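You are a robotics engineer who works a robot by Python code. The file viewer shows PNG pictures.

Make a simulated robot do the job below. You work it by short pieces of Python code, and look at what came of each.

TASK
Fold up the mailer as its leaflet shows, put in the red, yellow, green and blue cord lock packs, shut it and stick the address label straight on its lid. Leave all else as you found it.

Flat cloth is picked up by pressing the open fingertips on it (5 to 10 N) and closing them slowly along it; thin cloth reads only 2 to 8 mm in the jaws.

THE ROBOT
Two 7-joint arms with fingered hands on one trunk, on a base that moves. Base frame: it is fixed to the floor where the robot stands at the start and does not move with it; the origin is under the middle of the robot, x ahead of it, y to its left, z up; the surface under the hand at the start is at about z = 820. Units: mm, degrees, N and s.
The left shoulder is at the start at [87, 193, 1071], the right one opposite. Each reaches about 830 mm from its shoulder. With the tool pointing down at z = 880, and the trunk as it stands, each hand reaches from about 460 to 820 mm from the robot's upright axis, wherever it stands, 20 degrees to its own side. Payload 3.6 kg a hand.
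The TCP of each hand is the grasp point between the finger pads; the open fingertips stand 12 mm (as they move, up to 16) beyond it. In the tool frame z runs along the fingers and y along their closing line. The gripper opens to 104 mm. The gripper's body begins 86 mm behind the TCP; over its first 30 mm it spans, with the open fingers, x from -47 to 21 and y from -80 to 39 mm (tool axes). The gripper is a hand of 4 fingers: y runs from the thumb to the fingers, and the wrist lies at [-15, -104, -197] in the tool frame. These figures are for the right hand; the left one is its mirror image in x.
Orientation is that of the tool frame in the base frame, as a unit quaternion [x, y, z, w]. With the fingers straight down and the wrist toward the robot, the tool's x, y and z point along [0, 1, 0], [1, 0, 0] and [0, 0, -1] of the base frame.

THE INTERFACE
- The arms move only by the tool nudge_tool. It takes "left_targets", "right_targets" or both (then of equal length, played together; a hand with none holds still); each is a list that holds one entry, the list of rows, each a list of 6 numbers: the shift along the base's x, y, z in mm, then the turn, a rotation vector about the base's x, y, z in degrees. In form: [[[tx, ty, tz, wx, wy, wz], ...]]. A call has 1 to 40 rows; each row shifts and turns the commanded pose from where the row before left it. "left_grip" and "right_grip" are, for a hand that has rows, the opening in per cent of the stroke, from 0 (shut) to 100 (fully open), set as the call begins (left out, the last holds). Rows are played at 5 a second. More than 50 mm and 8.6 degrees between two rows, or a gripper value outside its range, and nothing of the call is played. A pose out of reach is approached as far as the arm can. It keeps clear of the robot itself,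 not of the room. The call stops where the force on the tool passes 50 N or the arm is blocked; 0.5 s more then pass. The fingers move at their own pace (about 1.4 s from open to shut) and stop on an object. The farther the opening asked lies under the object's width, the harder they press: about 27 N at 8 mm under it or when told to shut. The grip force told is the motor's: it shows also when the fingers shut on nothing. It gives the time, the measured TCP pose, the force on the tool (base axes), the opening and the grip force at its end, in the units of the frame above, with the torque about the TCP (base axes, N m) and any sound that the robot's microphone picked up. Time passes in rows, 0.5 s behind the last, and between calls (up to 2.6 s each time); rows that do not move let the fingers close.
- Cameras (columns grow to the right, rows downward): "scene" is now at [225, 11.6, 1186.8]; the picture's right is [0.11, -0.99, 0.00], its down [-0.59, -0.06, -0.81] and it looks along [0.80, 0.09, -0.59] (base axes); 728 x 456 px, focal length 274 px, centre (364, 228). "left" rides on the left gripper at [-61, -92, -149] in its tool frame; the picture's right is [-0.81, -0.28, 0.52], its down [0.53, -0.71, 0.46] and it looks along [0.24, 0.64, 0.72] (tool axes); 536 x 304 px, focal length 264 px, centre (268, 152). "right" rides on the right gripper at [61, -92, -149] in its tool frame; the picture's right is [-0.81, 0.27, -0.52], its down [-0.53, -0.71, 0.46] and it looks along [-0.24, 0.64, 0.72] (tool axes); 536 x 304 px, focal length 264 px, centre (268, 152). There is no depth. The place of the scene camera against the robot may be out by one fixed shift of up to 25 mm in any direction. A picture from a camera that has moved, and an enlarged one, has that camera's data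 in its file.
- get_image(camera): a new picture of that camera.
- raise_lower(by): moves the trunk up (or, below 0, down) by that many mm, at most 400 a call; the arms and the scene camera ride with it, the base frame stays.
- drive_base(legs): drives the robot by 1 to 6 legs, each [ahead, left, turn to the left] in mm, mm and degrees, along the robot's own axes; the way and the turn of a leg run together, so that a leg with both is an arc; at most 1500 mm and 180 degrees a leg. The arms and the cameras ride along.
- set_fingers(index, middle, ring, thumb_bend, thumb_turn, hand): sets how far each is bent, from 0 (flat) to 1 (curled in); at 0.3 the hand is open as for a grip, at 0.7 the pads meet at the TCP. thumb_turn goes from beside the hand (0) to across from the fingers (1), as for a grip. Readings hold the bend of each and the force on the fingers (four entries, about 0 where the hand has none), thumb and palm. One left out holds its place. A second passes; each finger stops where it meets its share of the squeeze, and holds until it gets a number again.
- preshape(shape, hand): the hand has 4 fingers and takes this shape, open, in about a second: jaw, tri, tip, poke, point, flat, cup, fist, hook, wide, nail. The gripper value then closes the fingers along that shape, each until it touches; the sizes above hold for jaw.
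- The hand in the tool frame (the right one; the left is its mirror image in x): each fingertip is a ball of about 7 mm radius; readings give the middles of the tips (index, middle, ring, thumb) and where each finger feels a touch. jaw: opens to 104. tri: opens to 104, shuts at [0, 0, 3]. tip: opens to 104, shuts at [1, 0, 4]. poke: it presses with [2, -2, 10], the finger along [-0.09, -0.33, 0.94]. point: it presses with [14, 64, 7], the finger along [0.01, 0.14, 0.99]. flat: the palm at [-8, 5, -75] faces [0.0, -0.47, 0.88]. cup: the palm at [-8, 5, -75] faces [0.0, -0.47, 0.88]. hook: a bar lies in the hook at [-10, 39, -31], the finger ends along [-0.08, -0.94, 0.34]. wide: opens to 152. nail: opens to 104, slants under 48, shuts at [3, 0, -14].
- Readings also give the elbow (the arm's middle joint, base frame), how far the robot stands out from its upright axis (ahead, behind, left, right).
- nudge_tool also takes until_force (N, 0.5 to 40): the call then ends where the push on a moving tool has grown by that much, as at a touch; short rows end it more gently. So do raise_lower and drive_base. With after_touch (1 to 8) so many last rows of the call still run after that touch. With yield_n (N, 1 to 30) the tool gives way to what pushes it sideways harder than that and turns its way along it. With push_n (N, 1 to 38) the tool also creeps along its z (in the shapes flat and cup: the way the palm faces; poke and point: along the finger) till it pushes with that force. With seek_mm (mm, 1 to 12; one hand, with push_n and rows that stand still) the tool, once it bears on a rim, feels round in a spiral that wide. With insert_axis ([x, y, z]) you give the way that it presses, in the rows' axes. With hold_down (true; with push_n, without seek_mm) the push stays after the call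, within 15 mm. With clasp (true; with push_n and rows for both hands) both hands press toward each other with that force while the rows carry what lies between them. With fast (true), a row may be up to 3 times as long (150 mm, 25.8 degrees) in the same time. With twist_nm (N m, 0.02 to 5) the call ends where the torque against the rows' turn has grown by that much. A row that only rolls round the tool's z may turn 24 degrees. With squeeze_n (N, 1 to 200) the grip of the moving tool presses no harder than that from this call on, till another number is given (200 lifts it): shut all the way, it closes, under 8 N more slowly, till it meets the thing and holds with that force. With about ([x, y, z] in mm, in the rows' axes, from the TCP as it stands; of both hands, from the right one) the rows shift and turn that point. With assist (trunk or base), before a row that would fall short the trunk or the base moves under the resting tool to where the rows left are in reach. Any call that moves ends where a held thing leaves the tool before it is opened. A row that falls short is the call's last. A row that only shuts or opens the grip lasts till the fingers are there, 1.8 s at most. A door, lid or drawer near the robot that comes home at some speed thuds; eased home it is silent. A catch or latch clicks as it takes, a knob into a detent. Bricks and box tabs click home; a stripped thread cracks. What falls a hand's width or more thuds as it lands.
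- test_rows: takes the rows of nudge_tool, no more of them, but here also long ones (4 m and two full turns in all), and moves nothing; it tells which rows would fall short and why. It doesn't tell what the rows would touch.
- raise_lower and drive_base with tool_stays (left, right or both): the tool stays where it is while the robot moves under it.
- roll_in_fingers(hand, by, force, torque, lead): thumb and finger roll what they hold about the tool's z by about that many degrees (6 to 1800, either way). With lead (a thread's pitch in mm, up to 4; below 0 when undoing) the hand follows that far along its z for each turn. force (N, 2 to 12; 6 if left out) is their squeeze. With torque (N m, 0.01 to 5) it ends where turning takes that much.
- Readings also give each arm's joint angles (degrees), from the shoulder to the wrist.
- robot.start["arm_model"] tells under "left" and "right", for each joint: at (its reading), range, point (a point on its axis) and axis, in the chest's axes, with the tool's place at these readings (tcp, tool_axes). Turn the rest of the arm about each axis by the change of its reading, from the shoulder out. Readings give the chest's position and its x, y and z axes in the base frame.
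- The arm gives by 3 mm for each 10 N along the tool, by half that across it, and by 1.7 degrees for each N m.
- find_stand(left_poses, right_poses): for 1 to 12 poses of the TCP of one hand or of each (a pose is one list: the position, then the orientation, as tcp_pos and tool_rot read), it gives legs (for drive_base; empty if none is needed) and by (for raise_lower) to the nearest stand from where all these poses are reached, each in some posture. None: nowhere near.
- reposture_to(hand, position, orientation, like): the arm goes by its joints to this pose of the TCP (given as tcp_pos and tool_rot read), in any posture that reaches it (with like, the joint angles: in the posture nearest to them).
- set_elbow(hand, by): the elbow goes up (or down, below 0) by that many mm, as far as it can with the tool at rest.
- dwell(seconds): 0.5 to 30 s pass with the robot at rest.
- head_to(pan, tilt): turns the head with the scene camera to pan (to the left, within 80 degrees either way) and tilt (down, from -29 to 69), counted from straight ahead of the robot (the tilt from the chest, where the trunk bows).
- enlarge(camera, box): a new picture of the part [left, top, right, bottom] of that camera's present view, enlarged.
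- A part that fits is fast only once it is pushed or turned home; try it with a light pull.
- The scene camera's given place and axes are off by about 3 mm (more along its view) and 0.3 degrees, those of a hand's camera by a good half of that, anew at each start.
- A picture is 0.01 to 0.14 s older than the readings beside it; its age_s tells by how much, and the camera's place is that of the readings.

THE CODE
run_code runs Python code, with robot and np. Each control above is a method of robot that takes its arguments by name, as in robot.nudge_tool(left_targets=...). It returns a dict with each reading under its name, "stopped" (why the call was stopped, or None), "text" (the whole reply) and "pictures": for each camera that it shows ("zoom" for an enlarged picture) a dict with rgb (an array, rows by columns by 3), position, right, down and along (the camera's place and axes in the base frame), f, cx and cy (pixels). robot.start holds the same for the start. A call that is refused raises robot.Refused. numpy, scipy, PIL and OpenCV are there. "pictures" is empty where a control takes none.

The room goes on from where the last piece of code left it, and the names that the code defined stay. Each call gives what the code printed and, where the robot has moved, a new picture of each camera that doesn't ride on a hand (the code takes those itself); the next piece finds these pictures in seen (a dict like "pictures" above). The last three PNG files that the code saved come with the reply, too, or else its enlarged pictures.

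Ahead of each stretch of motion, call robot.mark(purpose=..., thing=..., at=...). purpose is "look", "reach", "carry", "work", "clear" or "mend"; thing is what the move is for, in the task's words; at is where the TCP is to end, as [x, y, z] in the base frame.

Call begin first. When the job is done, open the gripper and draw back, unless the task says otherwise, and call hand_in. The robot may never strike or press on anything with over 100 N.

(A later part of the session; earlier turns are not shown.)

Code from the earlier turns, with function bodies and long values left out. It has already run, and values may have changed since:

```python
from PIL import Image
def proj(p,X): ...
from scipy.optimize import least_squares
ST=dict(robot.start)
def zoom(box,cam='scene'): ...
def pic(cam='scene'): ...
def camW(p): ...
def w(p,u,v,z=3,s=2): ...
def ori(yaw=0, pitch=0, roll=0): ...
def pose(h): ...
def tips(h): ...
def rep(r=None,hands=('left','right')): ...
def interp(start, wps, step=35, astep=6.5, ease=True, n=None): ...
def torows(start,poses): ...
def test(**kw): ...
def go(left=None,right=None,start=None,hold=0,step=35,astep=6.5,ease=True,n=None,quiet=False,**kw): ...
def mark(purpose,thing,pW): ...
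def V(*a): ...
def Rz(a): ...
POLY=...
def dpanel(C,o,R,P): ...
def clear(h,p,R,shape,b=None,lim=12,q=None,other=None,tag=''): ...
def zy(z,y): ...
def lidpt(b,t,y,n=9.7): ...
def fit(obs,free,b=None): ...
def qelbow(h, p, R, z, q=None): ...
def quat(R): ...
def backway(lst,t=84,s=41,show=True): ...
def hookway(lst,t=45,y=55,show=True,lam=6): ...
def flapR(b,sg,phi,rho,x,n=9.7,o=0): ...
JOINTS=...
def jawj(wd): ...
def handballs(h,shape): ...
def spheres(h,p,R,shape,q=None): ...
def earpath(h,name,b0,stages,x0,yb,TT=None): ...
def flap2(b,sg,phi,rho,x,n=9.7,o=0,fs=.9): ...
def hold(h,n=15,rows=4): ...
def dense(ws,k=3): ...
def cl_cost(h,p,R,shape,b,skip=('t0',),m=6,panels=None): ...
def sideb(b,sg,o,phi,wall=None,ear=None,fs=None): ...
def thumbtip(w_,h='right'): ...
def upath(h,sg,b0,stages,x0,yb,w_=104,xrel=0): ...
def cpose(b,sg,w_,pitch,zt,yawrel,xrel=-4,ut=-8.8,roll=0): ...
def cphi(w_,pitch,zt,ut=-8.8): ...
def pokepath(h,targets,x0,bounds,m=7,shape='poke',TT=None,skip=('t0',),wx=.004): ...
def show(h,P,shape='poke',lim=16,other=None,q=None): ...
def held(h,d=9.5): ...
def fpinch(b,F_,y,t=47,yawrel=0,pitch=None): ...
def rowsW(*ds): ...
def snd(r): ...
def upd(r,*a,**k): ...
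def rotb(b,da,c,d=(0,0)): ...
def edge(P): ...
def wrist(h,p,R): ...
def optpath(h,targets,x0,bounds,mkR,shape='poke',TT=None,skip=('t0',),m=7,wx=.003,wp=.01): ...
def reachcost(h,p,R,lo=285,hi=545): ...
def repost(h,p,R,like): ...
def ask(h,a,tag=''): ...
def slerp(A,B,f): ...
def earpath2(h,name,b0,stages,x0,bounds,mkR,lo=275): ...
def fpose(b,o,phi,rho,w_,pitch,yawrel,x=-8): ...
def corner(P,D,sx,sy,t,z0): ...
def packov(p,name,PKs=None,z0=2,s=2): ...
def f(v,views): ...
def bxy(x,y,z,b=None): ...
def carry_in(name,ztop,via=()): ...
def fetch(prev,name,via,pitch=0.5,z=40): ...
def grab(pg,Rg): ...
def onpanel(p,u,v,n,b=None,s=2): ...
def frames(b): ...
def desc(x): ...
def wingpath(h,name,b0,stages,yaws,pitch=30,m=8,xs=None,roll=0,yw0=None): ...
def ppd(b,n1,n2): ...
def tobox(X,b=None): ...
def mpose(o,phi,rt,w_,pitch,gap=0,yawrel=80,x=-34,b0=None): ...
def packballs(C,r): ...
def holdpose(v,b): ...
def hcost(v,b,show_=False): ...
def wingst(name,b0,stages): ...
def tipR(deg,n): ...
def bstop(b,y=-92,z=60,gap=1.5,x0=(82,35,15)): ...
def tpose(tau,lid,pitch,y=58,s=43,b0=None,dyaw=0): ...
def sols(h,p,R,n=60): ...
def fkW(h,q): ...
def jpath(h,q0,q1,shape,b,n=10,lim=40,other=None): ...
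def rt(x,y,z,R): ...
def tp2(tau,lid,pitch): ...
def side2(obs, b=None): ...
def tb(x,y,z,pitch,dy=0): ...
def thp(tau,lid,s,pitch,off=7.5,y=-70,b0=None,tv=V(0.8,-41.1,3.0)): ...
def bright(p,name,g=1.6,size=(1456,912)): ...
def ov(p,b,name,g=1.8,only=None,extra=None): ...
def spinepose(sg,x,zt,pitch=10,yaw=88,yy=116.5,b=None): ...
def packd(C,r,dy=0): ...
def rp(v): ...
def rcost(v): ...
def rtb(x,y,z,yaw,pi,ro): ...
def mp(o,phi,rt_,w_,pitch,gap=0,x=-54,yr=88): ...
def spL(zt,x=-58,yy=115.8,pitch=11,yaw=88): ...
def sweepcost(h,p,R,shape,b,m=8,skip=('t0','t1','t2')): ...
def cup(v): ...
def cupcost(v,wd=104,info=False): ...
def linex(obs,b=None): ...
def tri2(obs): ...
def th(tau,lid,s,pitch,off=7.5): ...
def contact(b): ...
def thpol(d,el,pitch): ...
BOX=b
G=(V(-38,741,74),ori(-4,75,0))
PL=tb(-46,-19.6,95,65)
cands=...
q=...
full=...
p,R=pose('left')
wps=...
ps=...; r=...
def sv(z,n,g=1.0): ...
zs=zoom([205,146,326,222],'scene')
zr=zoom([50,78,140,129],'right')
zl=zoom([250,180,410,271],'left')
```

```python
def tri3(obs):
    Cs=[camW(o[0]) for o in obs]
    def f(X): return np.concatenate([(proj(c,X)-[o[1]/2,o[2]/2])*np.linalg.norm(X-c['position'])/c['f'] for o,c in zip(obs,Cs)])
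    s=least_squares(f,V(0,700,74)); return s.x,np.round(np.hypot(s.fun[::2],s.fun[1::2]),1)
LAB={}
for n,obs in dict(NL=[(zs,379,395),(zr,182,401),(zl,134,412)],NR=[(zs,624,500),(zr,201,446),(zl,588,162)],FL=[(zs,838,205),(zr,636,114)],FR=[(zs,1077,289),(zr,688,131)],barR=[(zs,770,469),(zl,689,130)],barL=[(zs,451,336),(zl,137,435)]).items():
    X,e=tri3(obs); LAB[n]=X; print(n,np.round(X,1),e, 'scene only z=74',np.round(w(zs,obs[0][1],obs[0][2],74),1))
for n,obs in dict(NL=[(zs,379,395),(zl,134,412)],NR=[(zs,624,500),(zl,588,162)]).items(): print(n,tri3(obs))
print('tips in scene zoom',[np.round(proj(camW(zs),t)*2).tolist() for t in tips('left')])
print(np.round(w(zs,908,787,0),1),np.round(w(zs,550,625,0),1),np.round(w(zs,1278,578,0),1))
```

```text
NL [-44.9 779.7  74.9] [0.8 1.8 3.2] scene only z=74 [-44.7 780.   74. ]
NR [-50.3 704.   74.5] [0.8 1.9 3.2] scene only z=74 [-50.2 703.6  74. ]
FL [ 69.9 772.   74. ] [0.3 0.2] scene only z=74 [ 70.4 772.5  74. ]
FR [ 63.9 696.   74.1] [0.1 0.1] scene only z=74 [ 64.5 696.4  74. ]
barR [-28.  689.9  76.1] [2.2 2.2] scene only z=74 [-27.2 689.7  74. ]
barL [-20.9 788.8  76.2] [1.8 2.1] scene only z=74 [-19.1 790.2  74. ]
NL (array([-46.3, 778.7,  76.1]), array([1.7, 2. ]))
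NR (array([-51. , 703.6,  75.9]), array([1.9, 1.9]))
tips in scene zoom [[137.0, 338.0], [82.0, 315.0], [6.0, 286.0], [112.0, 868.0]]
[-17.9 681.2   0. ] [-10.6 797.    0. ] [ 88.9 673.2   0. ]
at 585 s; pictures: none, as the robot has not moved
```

```python
for wd in (1,15,30): print(wd,{k:np.round(np.array(v),1).tolist() for k,v in jawj(wd).items()})
b=fit([(ps,883,530,'F',-75.2,120),(ps,1303,779,'F',-75.2,-120),(ps,868,594,'F',0,121),(ps,1226,839,'F',0,-121),(ps,985,451,'lid',0,110.6),(ps,1322,598,'lid',0,-110.6)],['x','y','yaw','F'],BOX)
for pitch in (55,60,65,70,75,80):
    for z in (95,100,105,110,115,120,125,130):
        P=tb(-48,-19.6,z,pitch); C,r,n=handballs('left',1); C=P[0]+C@P[1].T; F=frames(b)
        d=min((dpanel(C,*F[k],POLY[k])-r).min() for k in ('F','lid'))
        if d>2: print(pitch,z,round(d,1),'label angle',90-pitch+4,'height for a stiff label',round(77+102*np.sin(np.radians(94-pitch)))); break
for pitch in (78,82,85):
    P=(V(-39,741,74.5),ori(-4,pitch,0)); clear('left',*P,20,BOX,lim=30); test(left=[P])
```

```text
1 {'f': [[[9.0, 33.0, -81.0], [7.4, 26.9, -34.0], [6.6, 17.3, -12.9], [6.0, 7.5, 3.5]], [[-11.0, 33.0, -81.0], [-11.0, 26.9, -34.0], [-11.0, 17.3, -12.9], [-11.0, 7.5, 3.5]], [[-30.0, 33.0, -81.0], [-28.9, 29.9, -35.0], [-28.4, 19.1, -15.4], [-28.0, 7.5, -0.5]]], 't': [[2.0, -31.0, -98.0], [1.1, -31.3, -49.2], [0.4, -19.3, -18.1], [0.0, -7.5, 2.5]]}
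15 {'f': [[[9.0, 33.0, -81.0], [7.4, 32.3, -34.2], [6.6, 23.9, -13.0], [6.0, 14.5, 3.5]], [[-11.0, 33.0, -81.0], [-11.0, 32.4, -34.2], [-11.0, 23.9, -13.0], [-11.0, 14.5, 3.5]], [[-30.0, 33.0, -81.0], [-28.9, 35.0, -35.6], [-28.4, 25.5, -15.8], [-28.0, 14.5, -0.5]]], 't': [[2.0, -31.0, -98.0], [1.1, -35.7, -49.8], [0.4, -25.5, -18.4], [0.0, -14.5, 2.5]]}
30 {'f': [[[9.0, 33.0, -81.0], [7.4, 37.4, -34.9], [6.6, 30.5, -13.4], [6.0, 22.0, 3.5]], [[-11.0, 33.0, -81.0], [-11.0, 37.5, -34.9], [-11.0, 30.5, -13.4], [-11.0, 22.0, 3.5]], [[-30.0, 33.0, -81.0], [-28.9, 40.0, -36.6], [-28.4, 32.0, -16.4], [-28.0, 22.0, -0.5]]], 't': [[2.0, -31.0, -98.0], [1.1, -39.9, -50.6], [0.4, -31.8, -18.9], [0.0, -22.0, 2.5]]}
{'x': -37.9, 'y': 130.4, 'yaw': -15.6, 'F': 88.9} res mm [1.5, 0.3, 1.5, 1.6, 7.0, 3.7]
55 95 3.1 label angle 39 height for a stiff label 141
60 100 5.9 label angle 34 height for a stiff label 134
65 100 3.8 label angle 29 height for a stiff label 126
70 100 2.0 label angle 24 height for a stiff label 118
75 105 3.9 label angle 19 height for a stiff label 110
80 110 5.7 label angle 14 height for a stiff label 102
 l p [-39, 741, 74] q [35, 46, 26, 65, -14, 45, 62]  t1/disp:15 t0/disp:15 t3/disp:15 t2/disp:18
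every row is in reach
left fingertips at the last pose, as now bent (base frame): [[510.0, 140.0, 935.0], [514.0, 156.0, 935.0], [514.0, 174.0, 937.0], [490.0, 155.0, 839.0]]
 l p [-39, 741, 74] q [38, 43, 26, 61, -13, 50, 59]  t3/disp:13 t1/disp:16 t0/disp:16 t2/disp:19 flange/table:22
every row is in reach
left fingertips at the last pose, as now bent (base frame): [[508.0, 140.0, 936.0], [511.0, 157.0, 936.0], [512.0, 174.0, 938.0], [494.0, 154.0, 838.0]]
 l p [-39, 741, 74] q [41, 42, 26, 58, -13, 54, 57]  t3/disp:12 flange/table:16 t1/disp:16 t0/disp:16 t2/disp:20 th/table:29
every row is in reach
left fingertips at the last pose, as now bent (base frame): [[506.0, 141.0, 936.0], [509.0, 157.0, 936.0], [509.0, 175.0, 938.0], [497.0, 153.0, 838.0]]
at 588 s; pictures: scene
```

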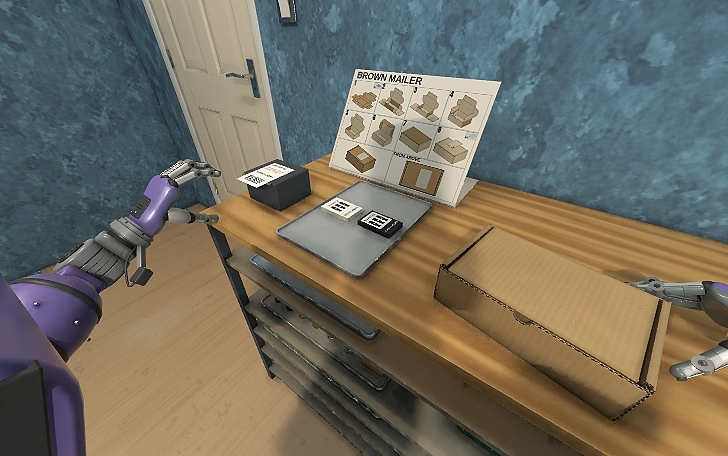

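```python
BOX2=b
Rg=ori(-3.9,82,0); ax=Rz(-3.9)@V(1,0,0)
edge=(LAB['NL']+LAB['NR'])/2; print(edge)
Pg=edge+ax*8; Pg[2]=75.5
mark('reach','address label',Pg)
r=upd(robot.preshape(shape='tri',hand='left')); rep(r,['left']); print(ST['left_fingertips'])
r=go(left=[(Pg-ax*30,Rg)],left_grip=28,step=14,hold=1); print(ST['left_fingertips'])
zs=zoom([205,146,326,222],'scene'); zr=zoom([40,78,130,129],'right'); pl=pic('left')
sv(zs,'zs.png',0.9); sv(zr,'zr.png',0.9); sv(pl,'l.png',1.3)
```

```text
[-47.6 741.8  74.7]
t 588.8 stopped: None {}
  left p [-128.6  738.5   88.2] ypr [-3.7 73.7  0.1] F [ 0.1  0.5 -0.4] w 96.2 ff [0.1, 0.0, 0.1, 0.1, 0.0, 0.1] q [10, 44, 43, 84, -13, 40, 69]
     tips [[-109.9, 728.9, 143.2], [-108.1, 747.0, 142.8], [-177.1, 765.4, 95.6], [-143.0, 739.2, 32.1]]
[[-8.2, 58.2, 3.1], [9.9, 58.0, 3.8], [23.7, -7.0, -50.2], [-0.3, -57.9, 1.9]]
t 590.7 stopped: None {"left joints allow a turn about the tool's z of": [240.0, -240.0]}
  left p [-70.  743.1  75.8] ypr [-4.2 81.7  0.1] F [-0.9  1.1 -0.1] w 27.9 ff [0.1, 0.0, 0.0, 0.0, 0.0, 0.0] q [32, 43, 31, 66, -12, 50, 61]
     tips [[-64.0, 734.3, 95.9], [-62.3, 751.5, 97.1], [-124.8, 772.1, 76.2], [-70.1, 742.5, 53.7]]
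[[-8.3, 20.9, 3.7], [9.0, 22.1, 3.9], [24.9, -7.8, -56.2], [-0.7, -21.9, 3.1]]
at 591 s; pictures: scene, zs.png, zr.png, l.png
```

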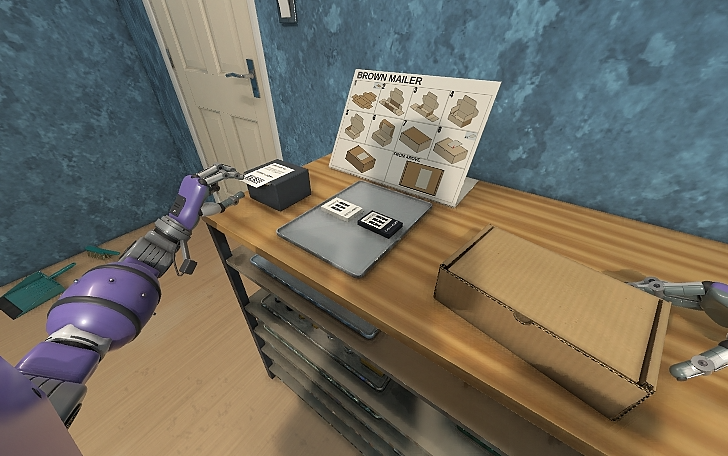

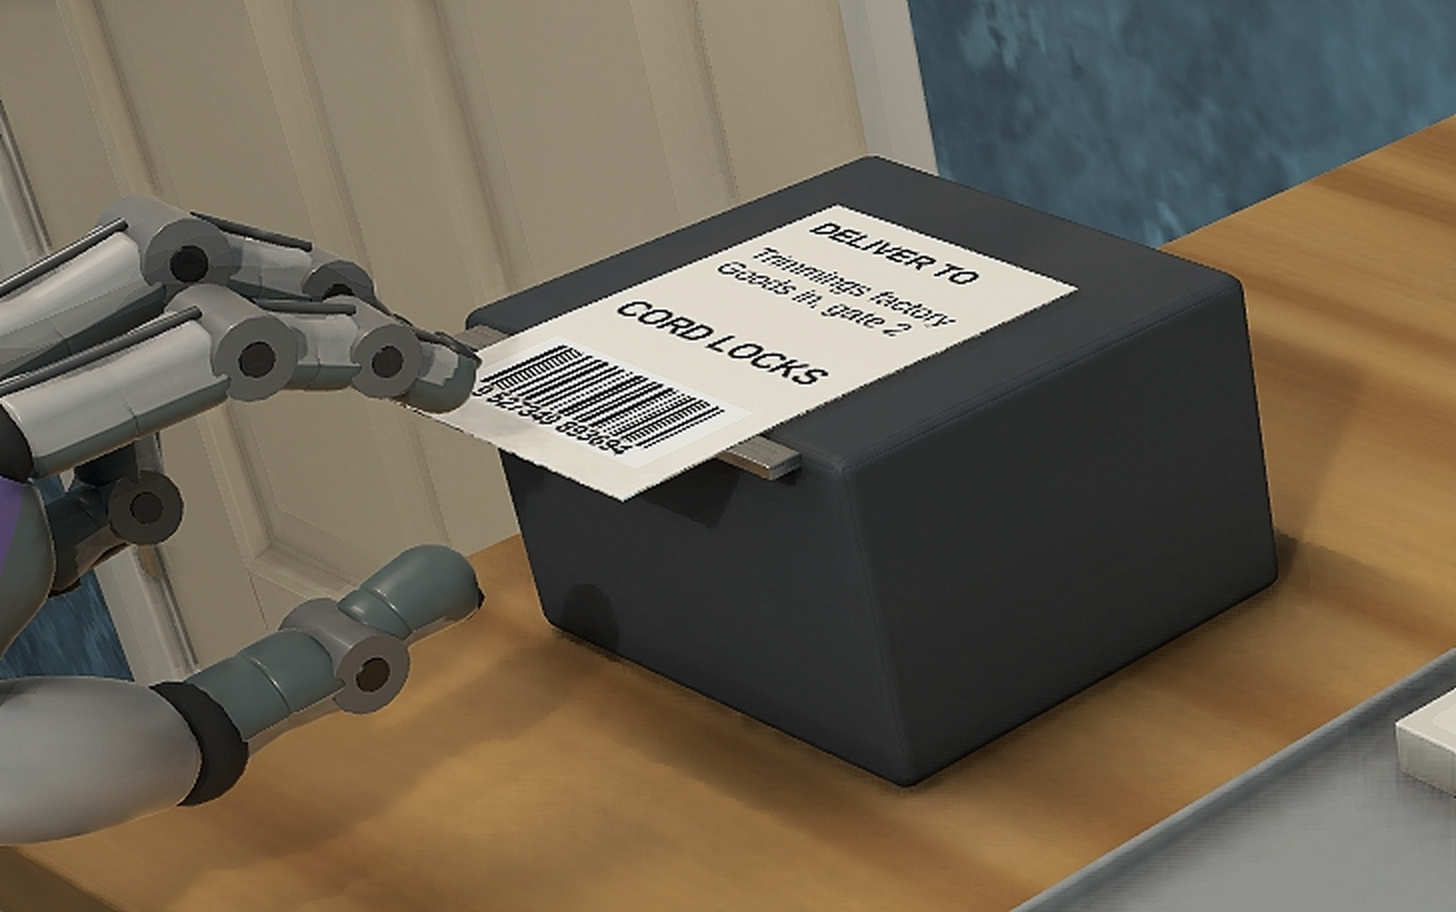

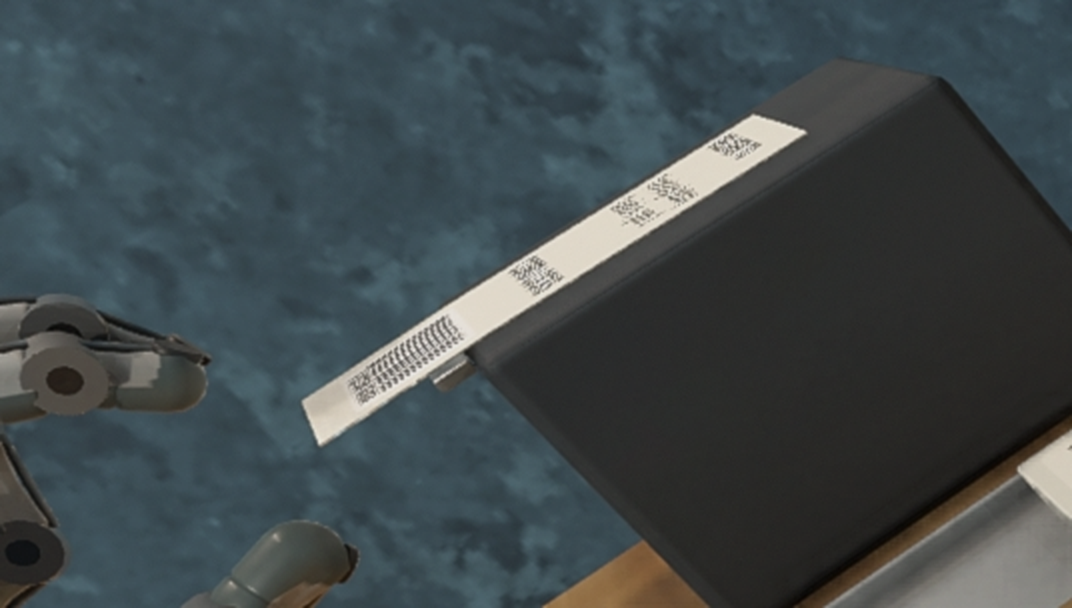

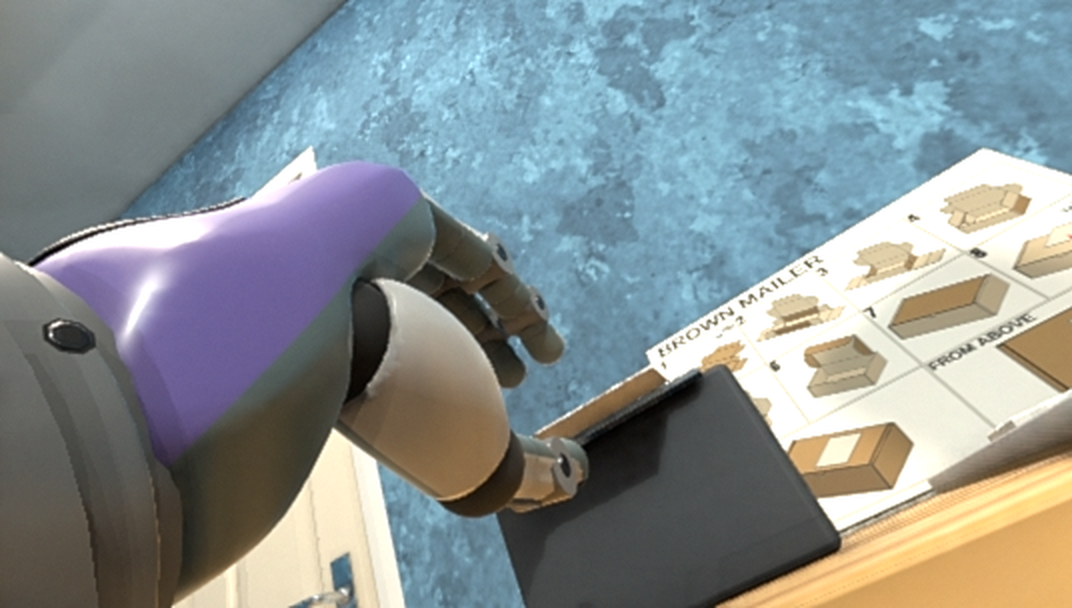

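```python
T=tips('left')
for z,obs in((zs,[(441,378),(440,582)]),(zr,[(178,383),(312,557)])):
    c=camW(z)
    for t,o in zip((T[0],T[3]),obs):
        d=(np.array(o)/2-proj(c,t))*((t-c['position'])@c['along'])/c['f']; print(np.round(proj(c,t)*2),o,np.round(d[0]*c['right']+d[1]*c['down'],1))
c=camW(pl)
for n in LAB: print(n,np.round(proj(c,LAB[n])*2))
zl=zoom([250,160,380,234],'left'); sv(zl,'zl.png',1.3)
c=camW(zl)
for n in LAB: print(n,np.round(proj(c,LAB[n])*2))
print([np.round(proj(c,t)*2).tolist() for t in T])
```

```text
[423. 383.] (441, 378) [ 2.2 -2.6  0.7]
[426. 587.] (440, 582) [ 1.9 -2.   0.8]
[151. 386.] (178, 383) [ 3.9 -3.6 -1.8]
[288. 559.] (312, 557) [ 3.5 -3.5 -1.9]
NL [492. 466.]
NR [659. 370.]
FL [600. 488.]
FR [719. 424.]
barR [701. 365.]
barL [500. 480.]
NL [-32. 600.]
NR [654. 204.]
FL [412. 691.]
FR [902. 426.]
barR [828. 185.]
barL [  1. 657.]
[[212.0, 126.0], [56.0, 212.0], [-528.0, 364.0], [290.0, 594.0]]
at 593 s; pictures: zl.png
```

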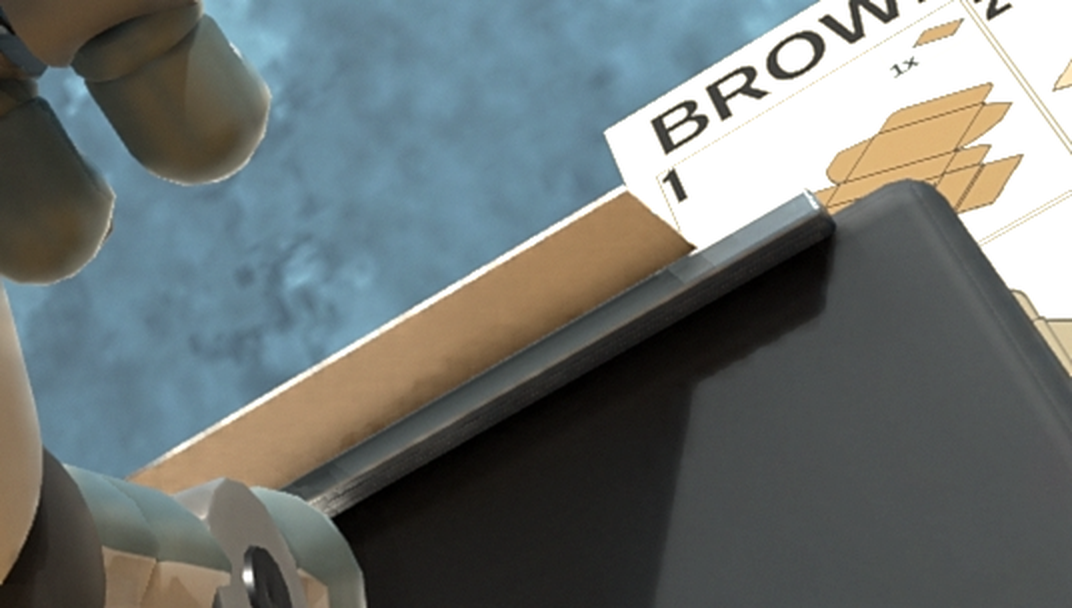

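```python
Pg=V(-41.5,743.3,75.3)
mark('reach','address label',Pg)
r=go(left=[(Pg,Rg)],step=9,left_grip=22)
r=upd(robot.nudge_tool(left_targets=[[[0.]*6]*3],left_grip=0,squeeze_n=9)); rep(r,['left']); print(ST['left_fingertips'])
zs=zoom([205,146,326,222],'scene'); zr=zoom([40,78,130,129],'right'); zl=zoom([220,140,380,231],'left')
sv(zs,'zs.png',0.9); sv(zr,'zr.png',0.9); sv(zl,'l.png',1.3)
```

```text
t 594.7 stopped: None {"left joints allow a turn about the tool's z of": [240.0, -250.0]}
  left p [-41.7 744.3  77.1] ypr [-4.1 82.4  0. ] F [-0.   0.3 -0.4] w 23.0 ff [0.1, 0.0, 0.0, 0.0, 0.0, 0.1] q [39, 43, 27, 61, -13, 50, 59]
     tips [[-36.1, 736.0, 94.1], [-34.8, 753.4, 94.3], [-96.1, 773.8, 77.0], [-41.4, 744.4, 56.9]]
t 596.5 stopped: None {'left_mean force': [-0.05, -0.16, 0.26], 'left_touch': [[-9.0, -0.4, 4.6], [8.6, -0.6, 4.0], None, [-0.3, -0.8, 1.5]], 'right_mean force': [-0.07, -0.14, 0.01], "left joints allow a turn about the tool's z of": [240.0, -250.0]}
  left p [-41.2 744.1  77.2] ypr [-3.7 82.5 -0.1] F [ 0.7 -1.   0.8] w 0.0 ff [6.0, 3.1, 0.0, 0.2, 7.1, 0.0] q [39, 43, 27, 61, -13, 50, 59]
     tips [[-37.2, 734.7, 80.4], [-37.9, 752.9, 81.4], [-99.4, 773.3, 77.8], [-38.4, 744.5, 70.0]]
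[[-9.1, 3.8, 4.1], [9.0, 4.5, 2.2], [25.4, -7.2, -59.5], [0.6, -6.8, 3.7]]
at 597 s; pictures: scene, zs.png, zr.png, l.png
```

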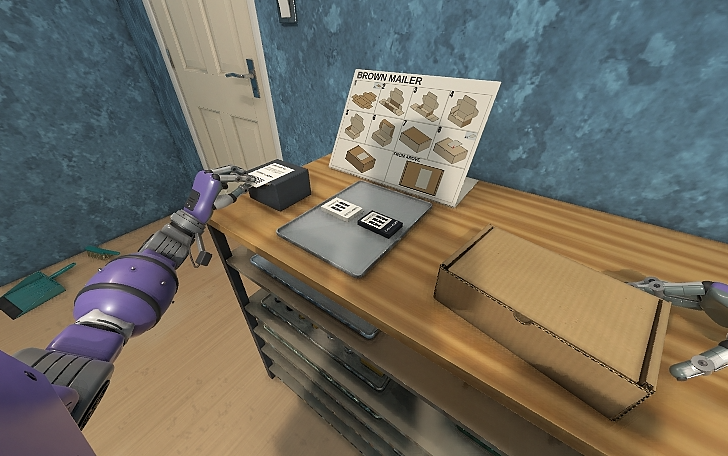

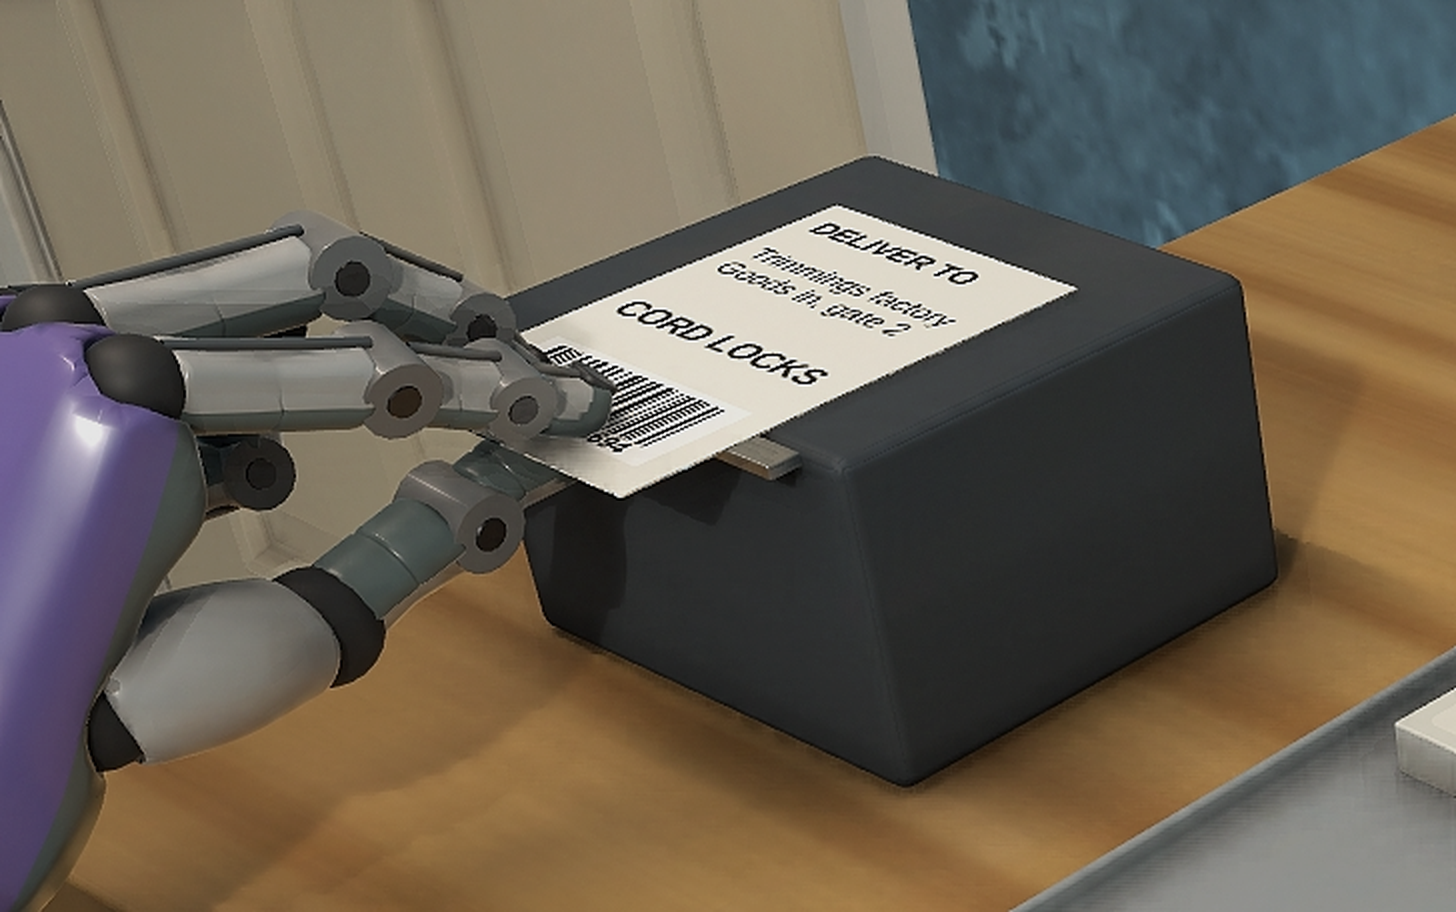

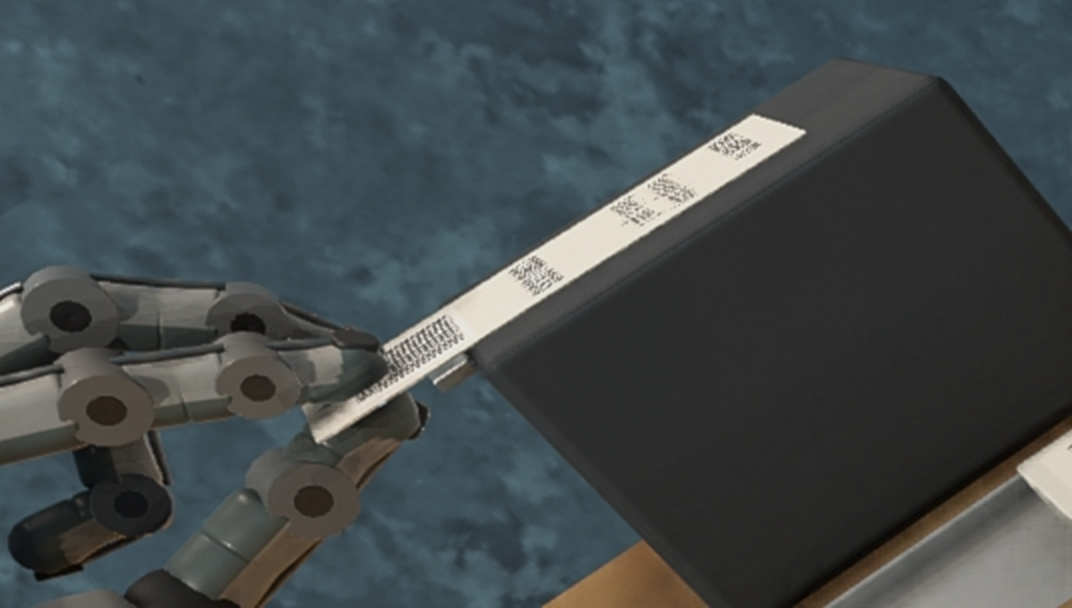

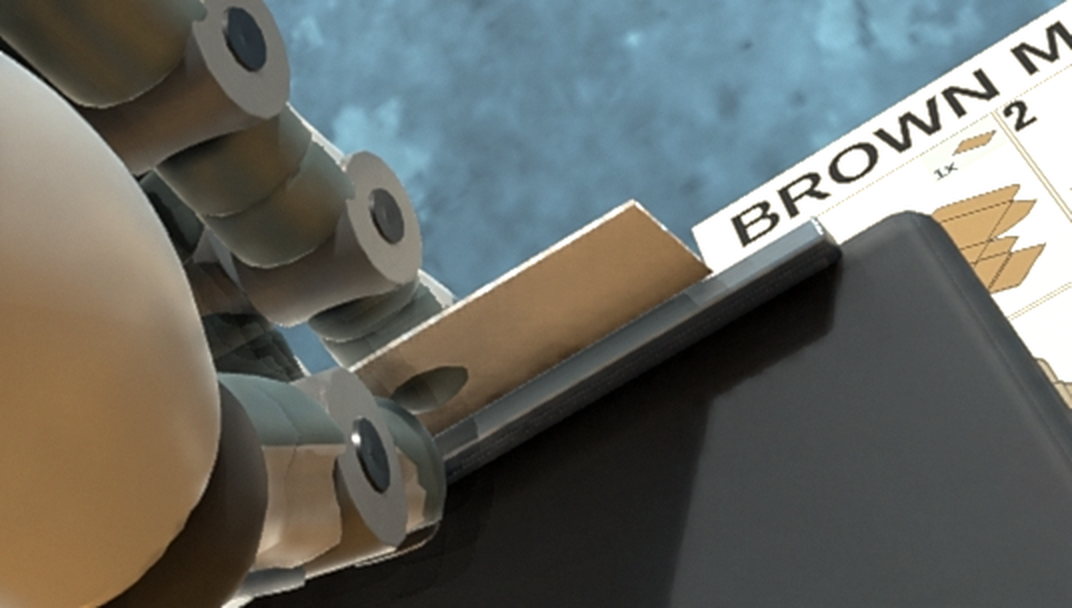

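```python
p,R=pose('left')
tgt=p-ax*5+V(0,0,12)
mark('carry','address label',tgt)
r=go(left=[(tgt,R)],n=4,ease=False,until_force=4); print(ST['left_fingertips'])
zs=zoom([205,146,326,222],'scene'); zr=zoom([40,78,130,129],'right'); zl=zoom([220,140,380,231],'left')
sv(zs,'zs.png',0.9); sv(zr,'zr.png',0.9); sv(zl,'l.png',1.3)
```

```text
t 598.4 stopped: stopped in row 4 (left hand): the force on the tool changed by as much as was asked; the commanded pose now lies on the row's line, as far along as the tool got {'left_touch': [[-9.0, -0.5, 3.7], [8.5, -1.2, 3.9], None, [0.7, -1.4, 2.9]], "left joints allow a turn about the tool's z of": [240.0, -250.0], 'stopped in row 4 (left hand)': "the force on the tool changed by as much as was asked; the commanded pose now lies on the row's line, as far along as the tool got"}
  left p [-43.4 743.6  81.4] ypr [-3.7 82.5 -0.1] F [-0.1 -0.2  0.9] w 0.0 ff [5.3, 3.4, 0.0, 0.1, 8.6, 0.0] q [38, 44, 27, 62, -13, 50, 60]
     tips [[-39.4, 734.2, 84.6], [-37.7, 751.8, 85.7], [-106.2, 773.0, 84.7], [-40.5, 744.0, 74.2]]
[[-9.1, 3.8, 4.1], [8.6, 4.9, 4.5], [25.3, -5.2, -64.5], [0.6, -6.8, 3.7]]
at 599 s; pictures: scene, zs.png, zr.png, l.png
```

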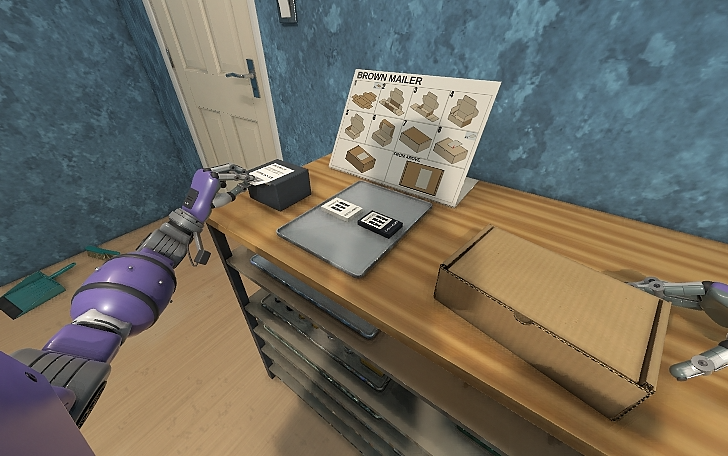

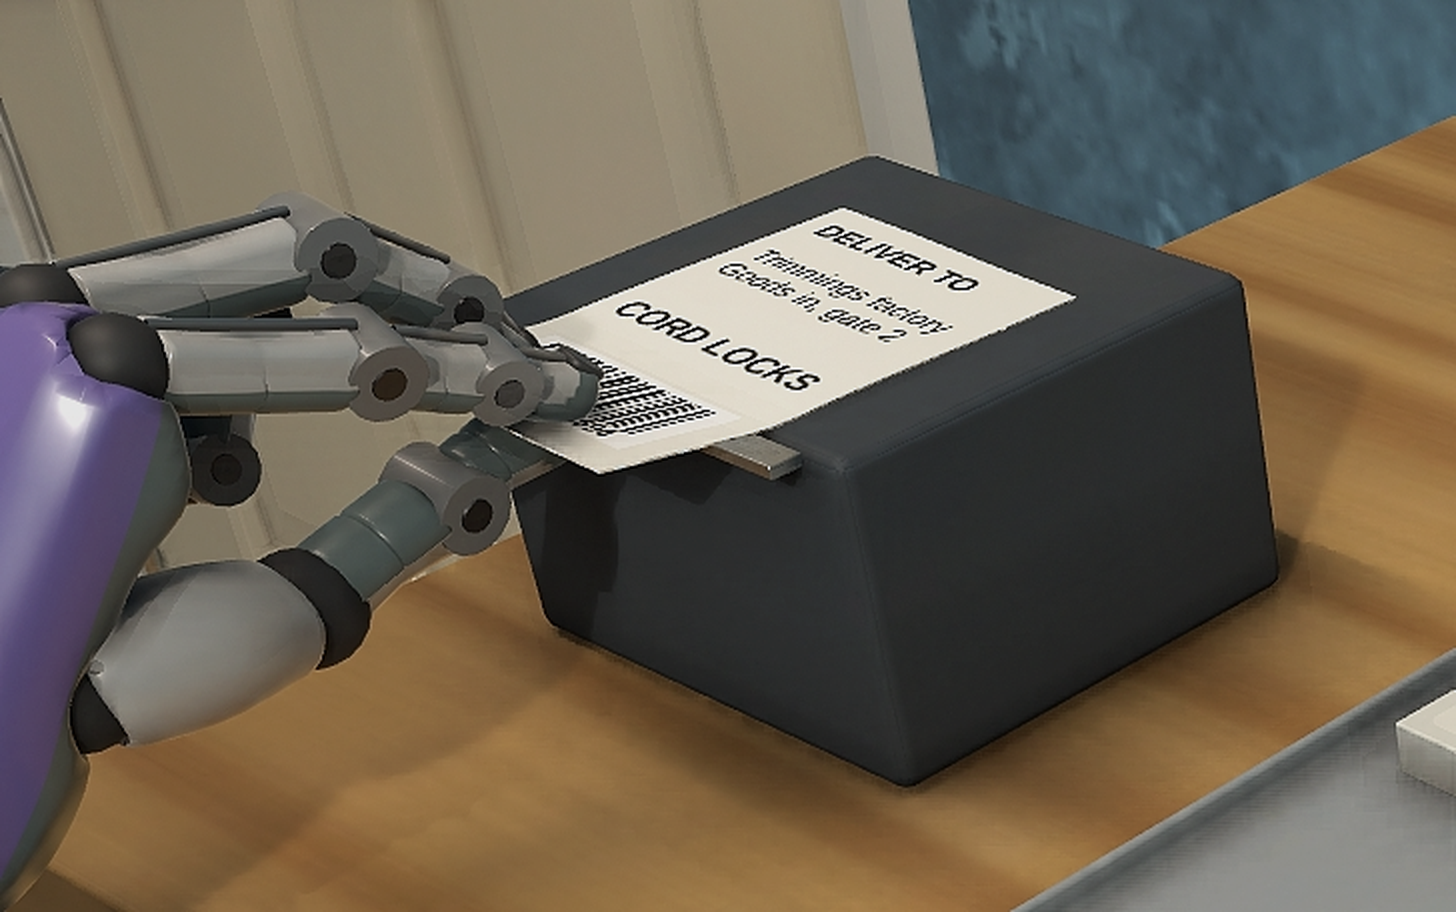

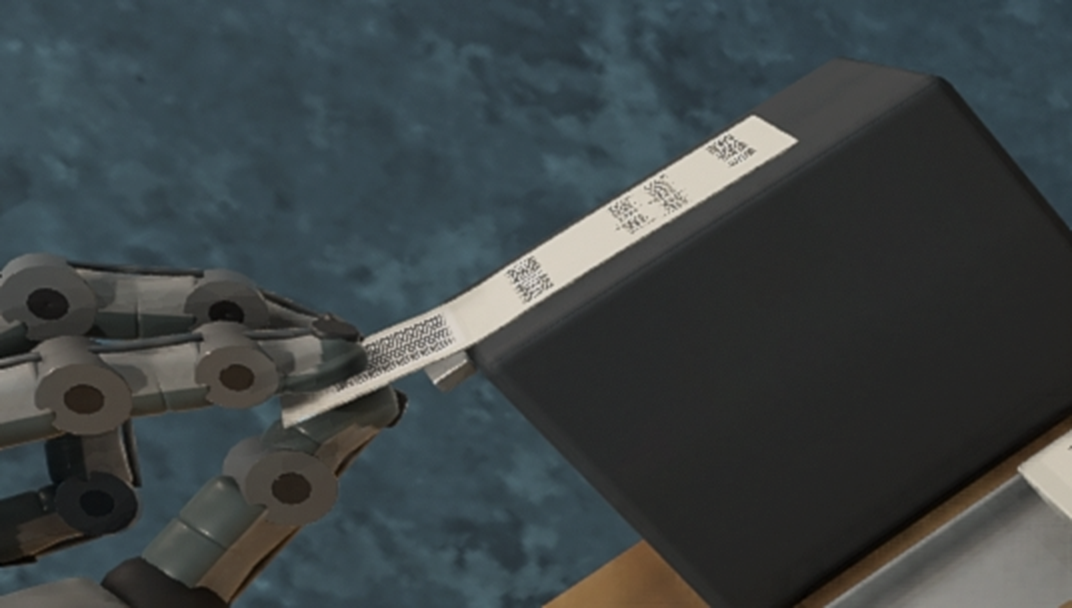

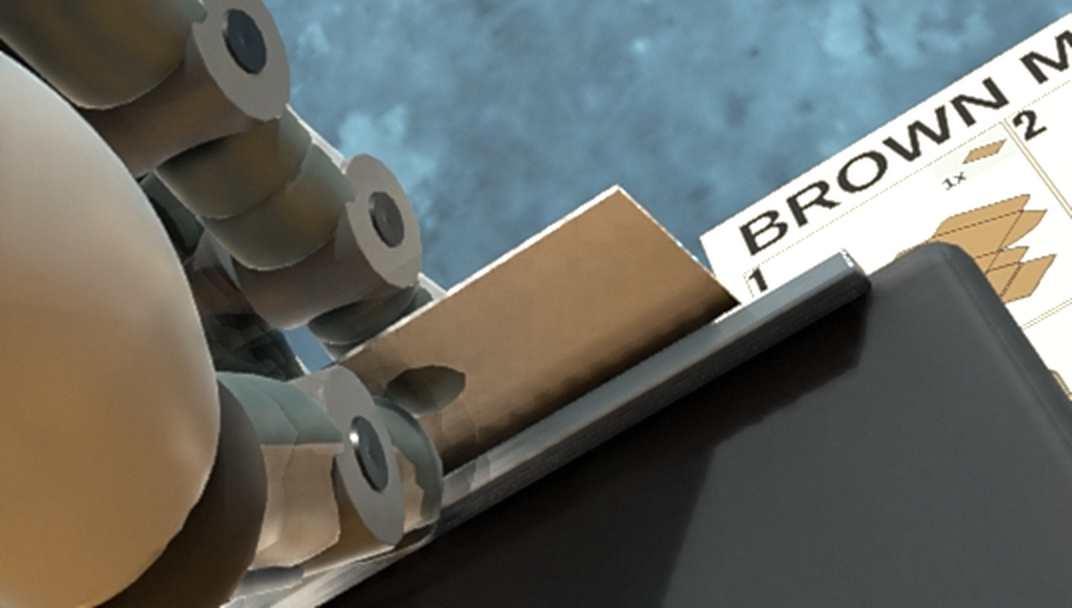

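```python
p,R=pose('left')
tgt=p-ax*30+V(0,-6,62)
mark('carry','address label',tgt)
r=go(left=[(p-ax*8+V(0,0,25),R),(tgt,R)],step=14); print(ST['left_fingertips'])
zs=zoom([185,116,326,204],'scene'); zr=zoom([10,58,130,126],'right'); pl=pic('left')
sv(zs,'zs.png',0.9); sv(zr,'zr.png',0.9); sv(pl,'l.png',1.3)
```

```text
t 600.9 stopped: None {'left_touch': [[-9.5, -1.9, 3.4], [9.8, 0.6, 3.3], None, [-0.9, -0.7, 2.9]], "left joints allow a turn about the tool's z of": [250.0, -220.0]}
  left p [-73.  739.5 143.9] ypr [-3.8 82.3 -0.1] F [-0.3  0.2 -0.9] w 0.0 ff [5.1, 4.0, 0.1, 0.0, 9.0, 0.0] q [26, 47, 35, 78, -11, 39, 66]
     tips [[-69.5, 729.5, 146.3], [-67.3, 747.7, 148.1], [-136.3, 768.9, 148.7], [-70.9, 738.5, 137.0]]
[[-9.7, 2.9, 3.8], [8.6, 4.9, 4.5], [25.1, -3.9, -65.2], [-0.8, -6.6, 3.0]]
at 601 s; pictures: scene, zs.png, zr.png, l.png
```

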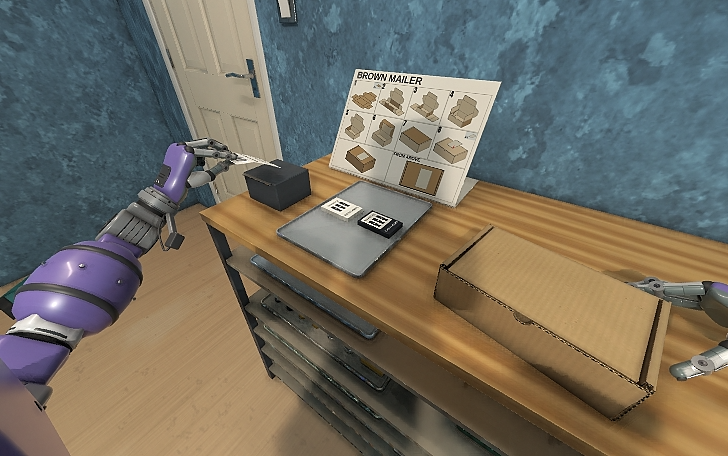

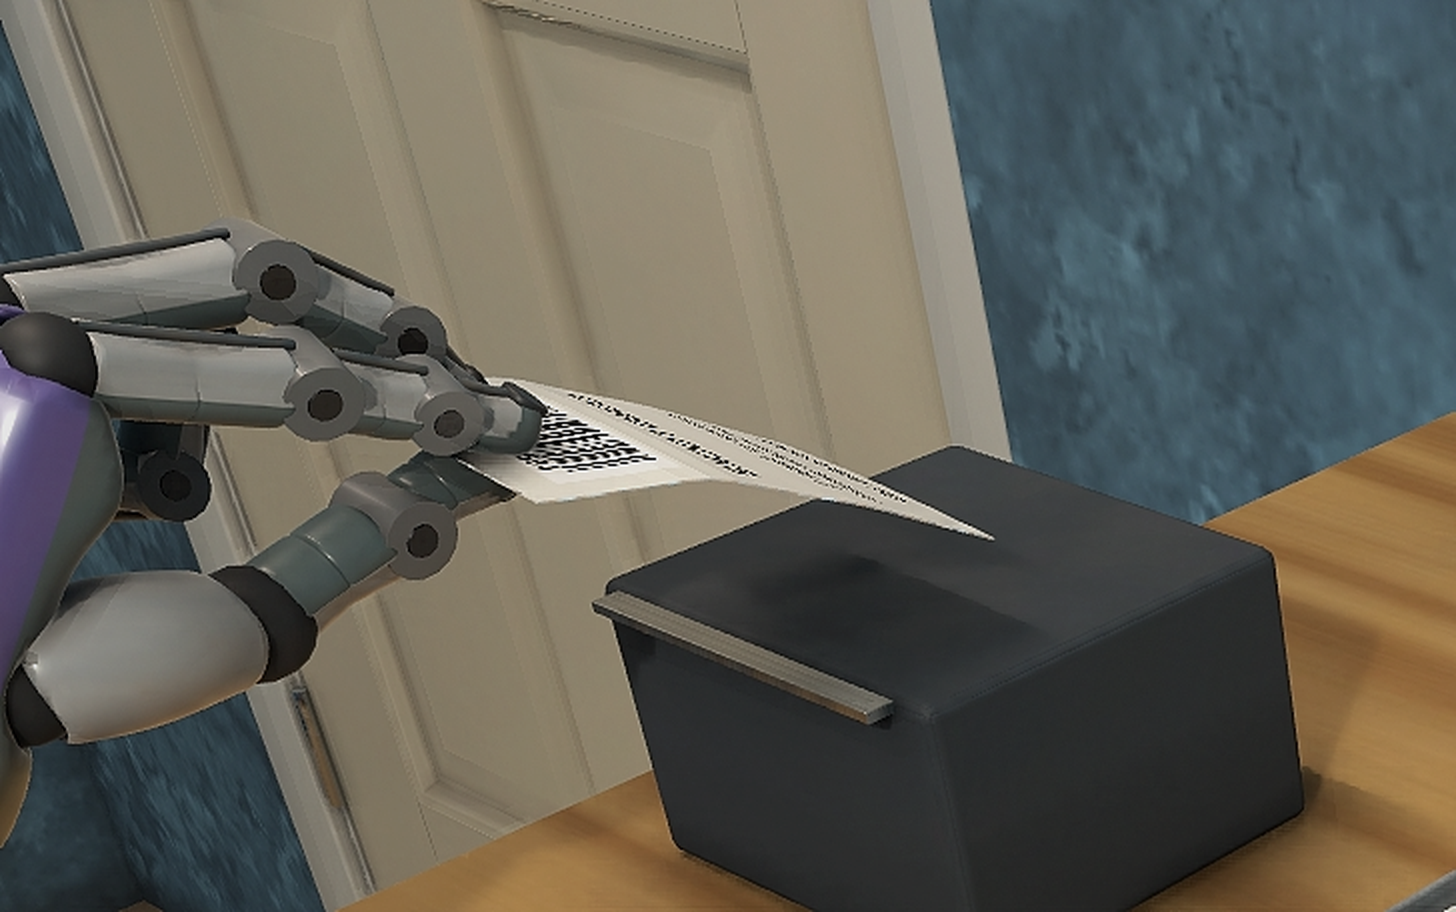

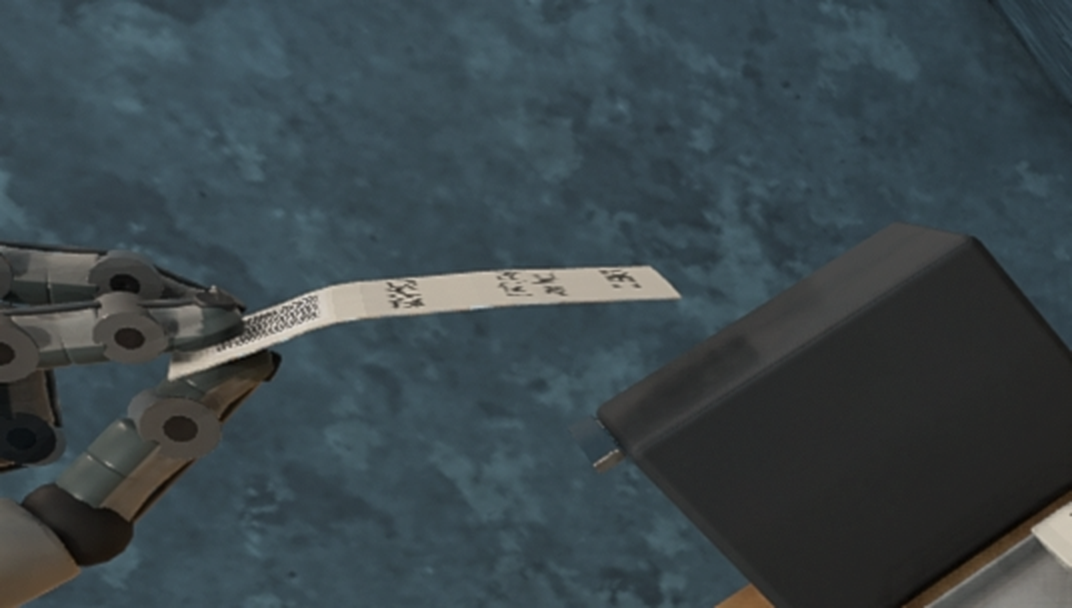

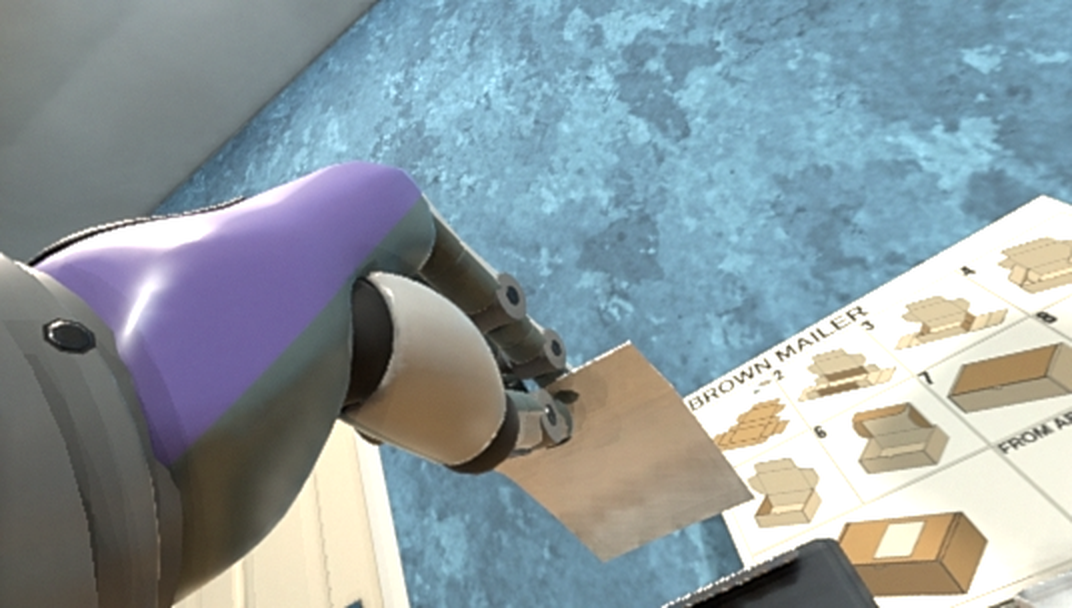

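```python
p,R=pose('left')
for n,obs in dict(NR=[(zs,534,502),(zr,167,380),(pl,630,341)],H1R=[(zs,710,479),(zr,340,322)],FR=[(zs,995,540),(zr,681,297),(pl,753,498)],FL=[(zr,650,266),(pl,607,561)]).items():
    X,e=tri3(obs); print(n,np.round(X,1),e,'rel',np.round(Rz(-3.8).T@(X-p),1))
zb=zoom([420,205,690,375],'scene'); sv(zb,'zb.png',1.0)
zf=zoom([335,120,475,208],'scene'); sv(zf,'zf.png',1.0)
pr=pic('right'); sv(pr,'r.png',1.1)
```

```text
NR [-83.8 701.3 141.8] [0.  1.8 3.2] rel [ -8.2 -38.8  -2.1]
H1R [-45.4 699.1 132.8] [0.6 0.5] rel [ 30.2 -38.5 -11.1]
FR [ 20.7 694.8  98.1] [2.6 2.7 4.9] rel [ 96.4 -38.3 -45.8]
FL [ 28.2 769.  102.4] [2.7 3.2] rel [ 99.   36.2 -41.5]
at 605 s; pictures: zb.png, zf.png, r.png
```

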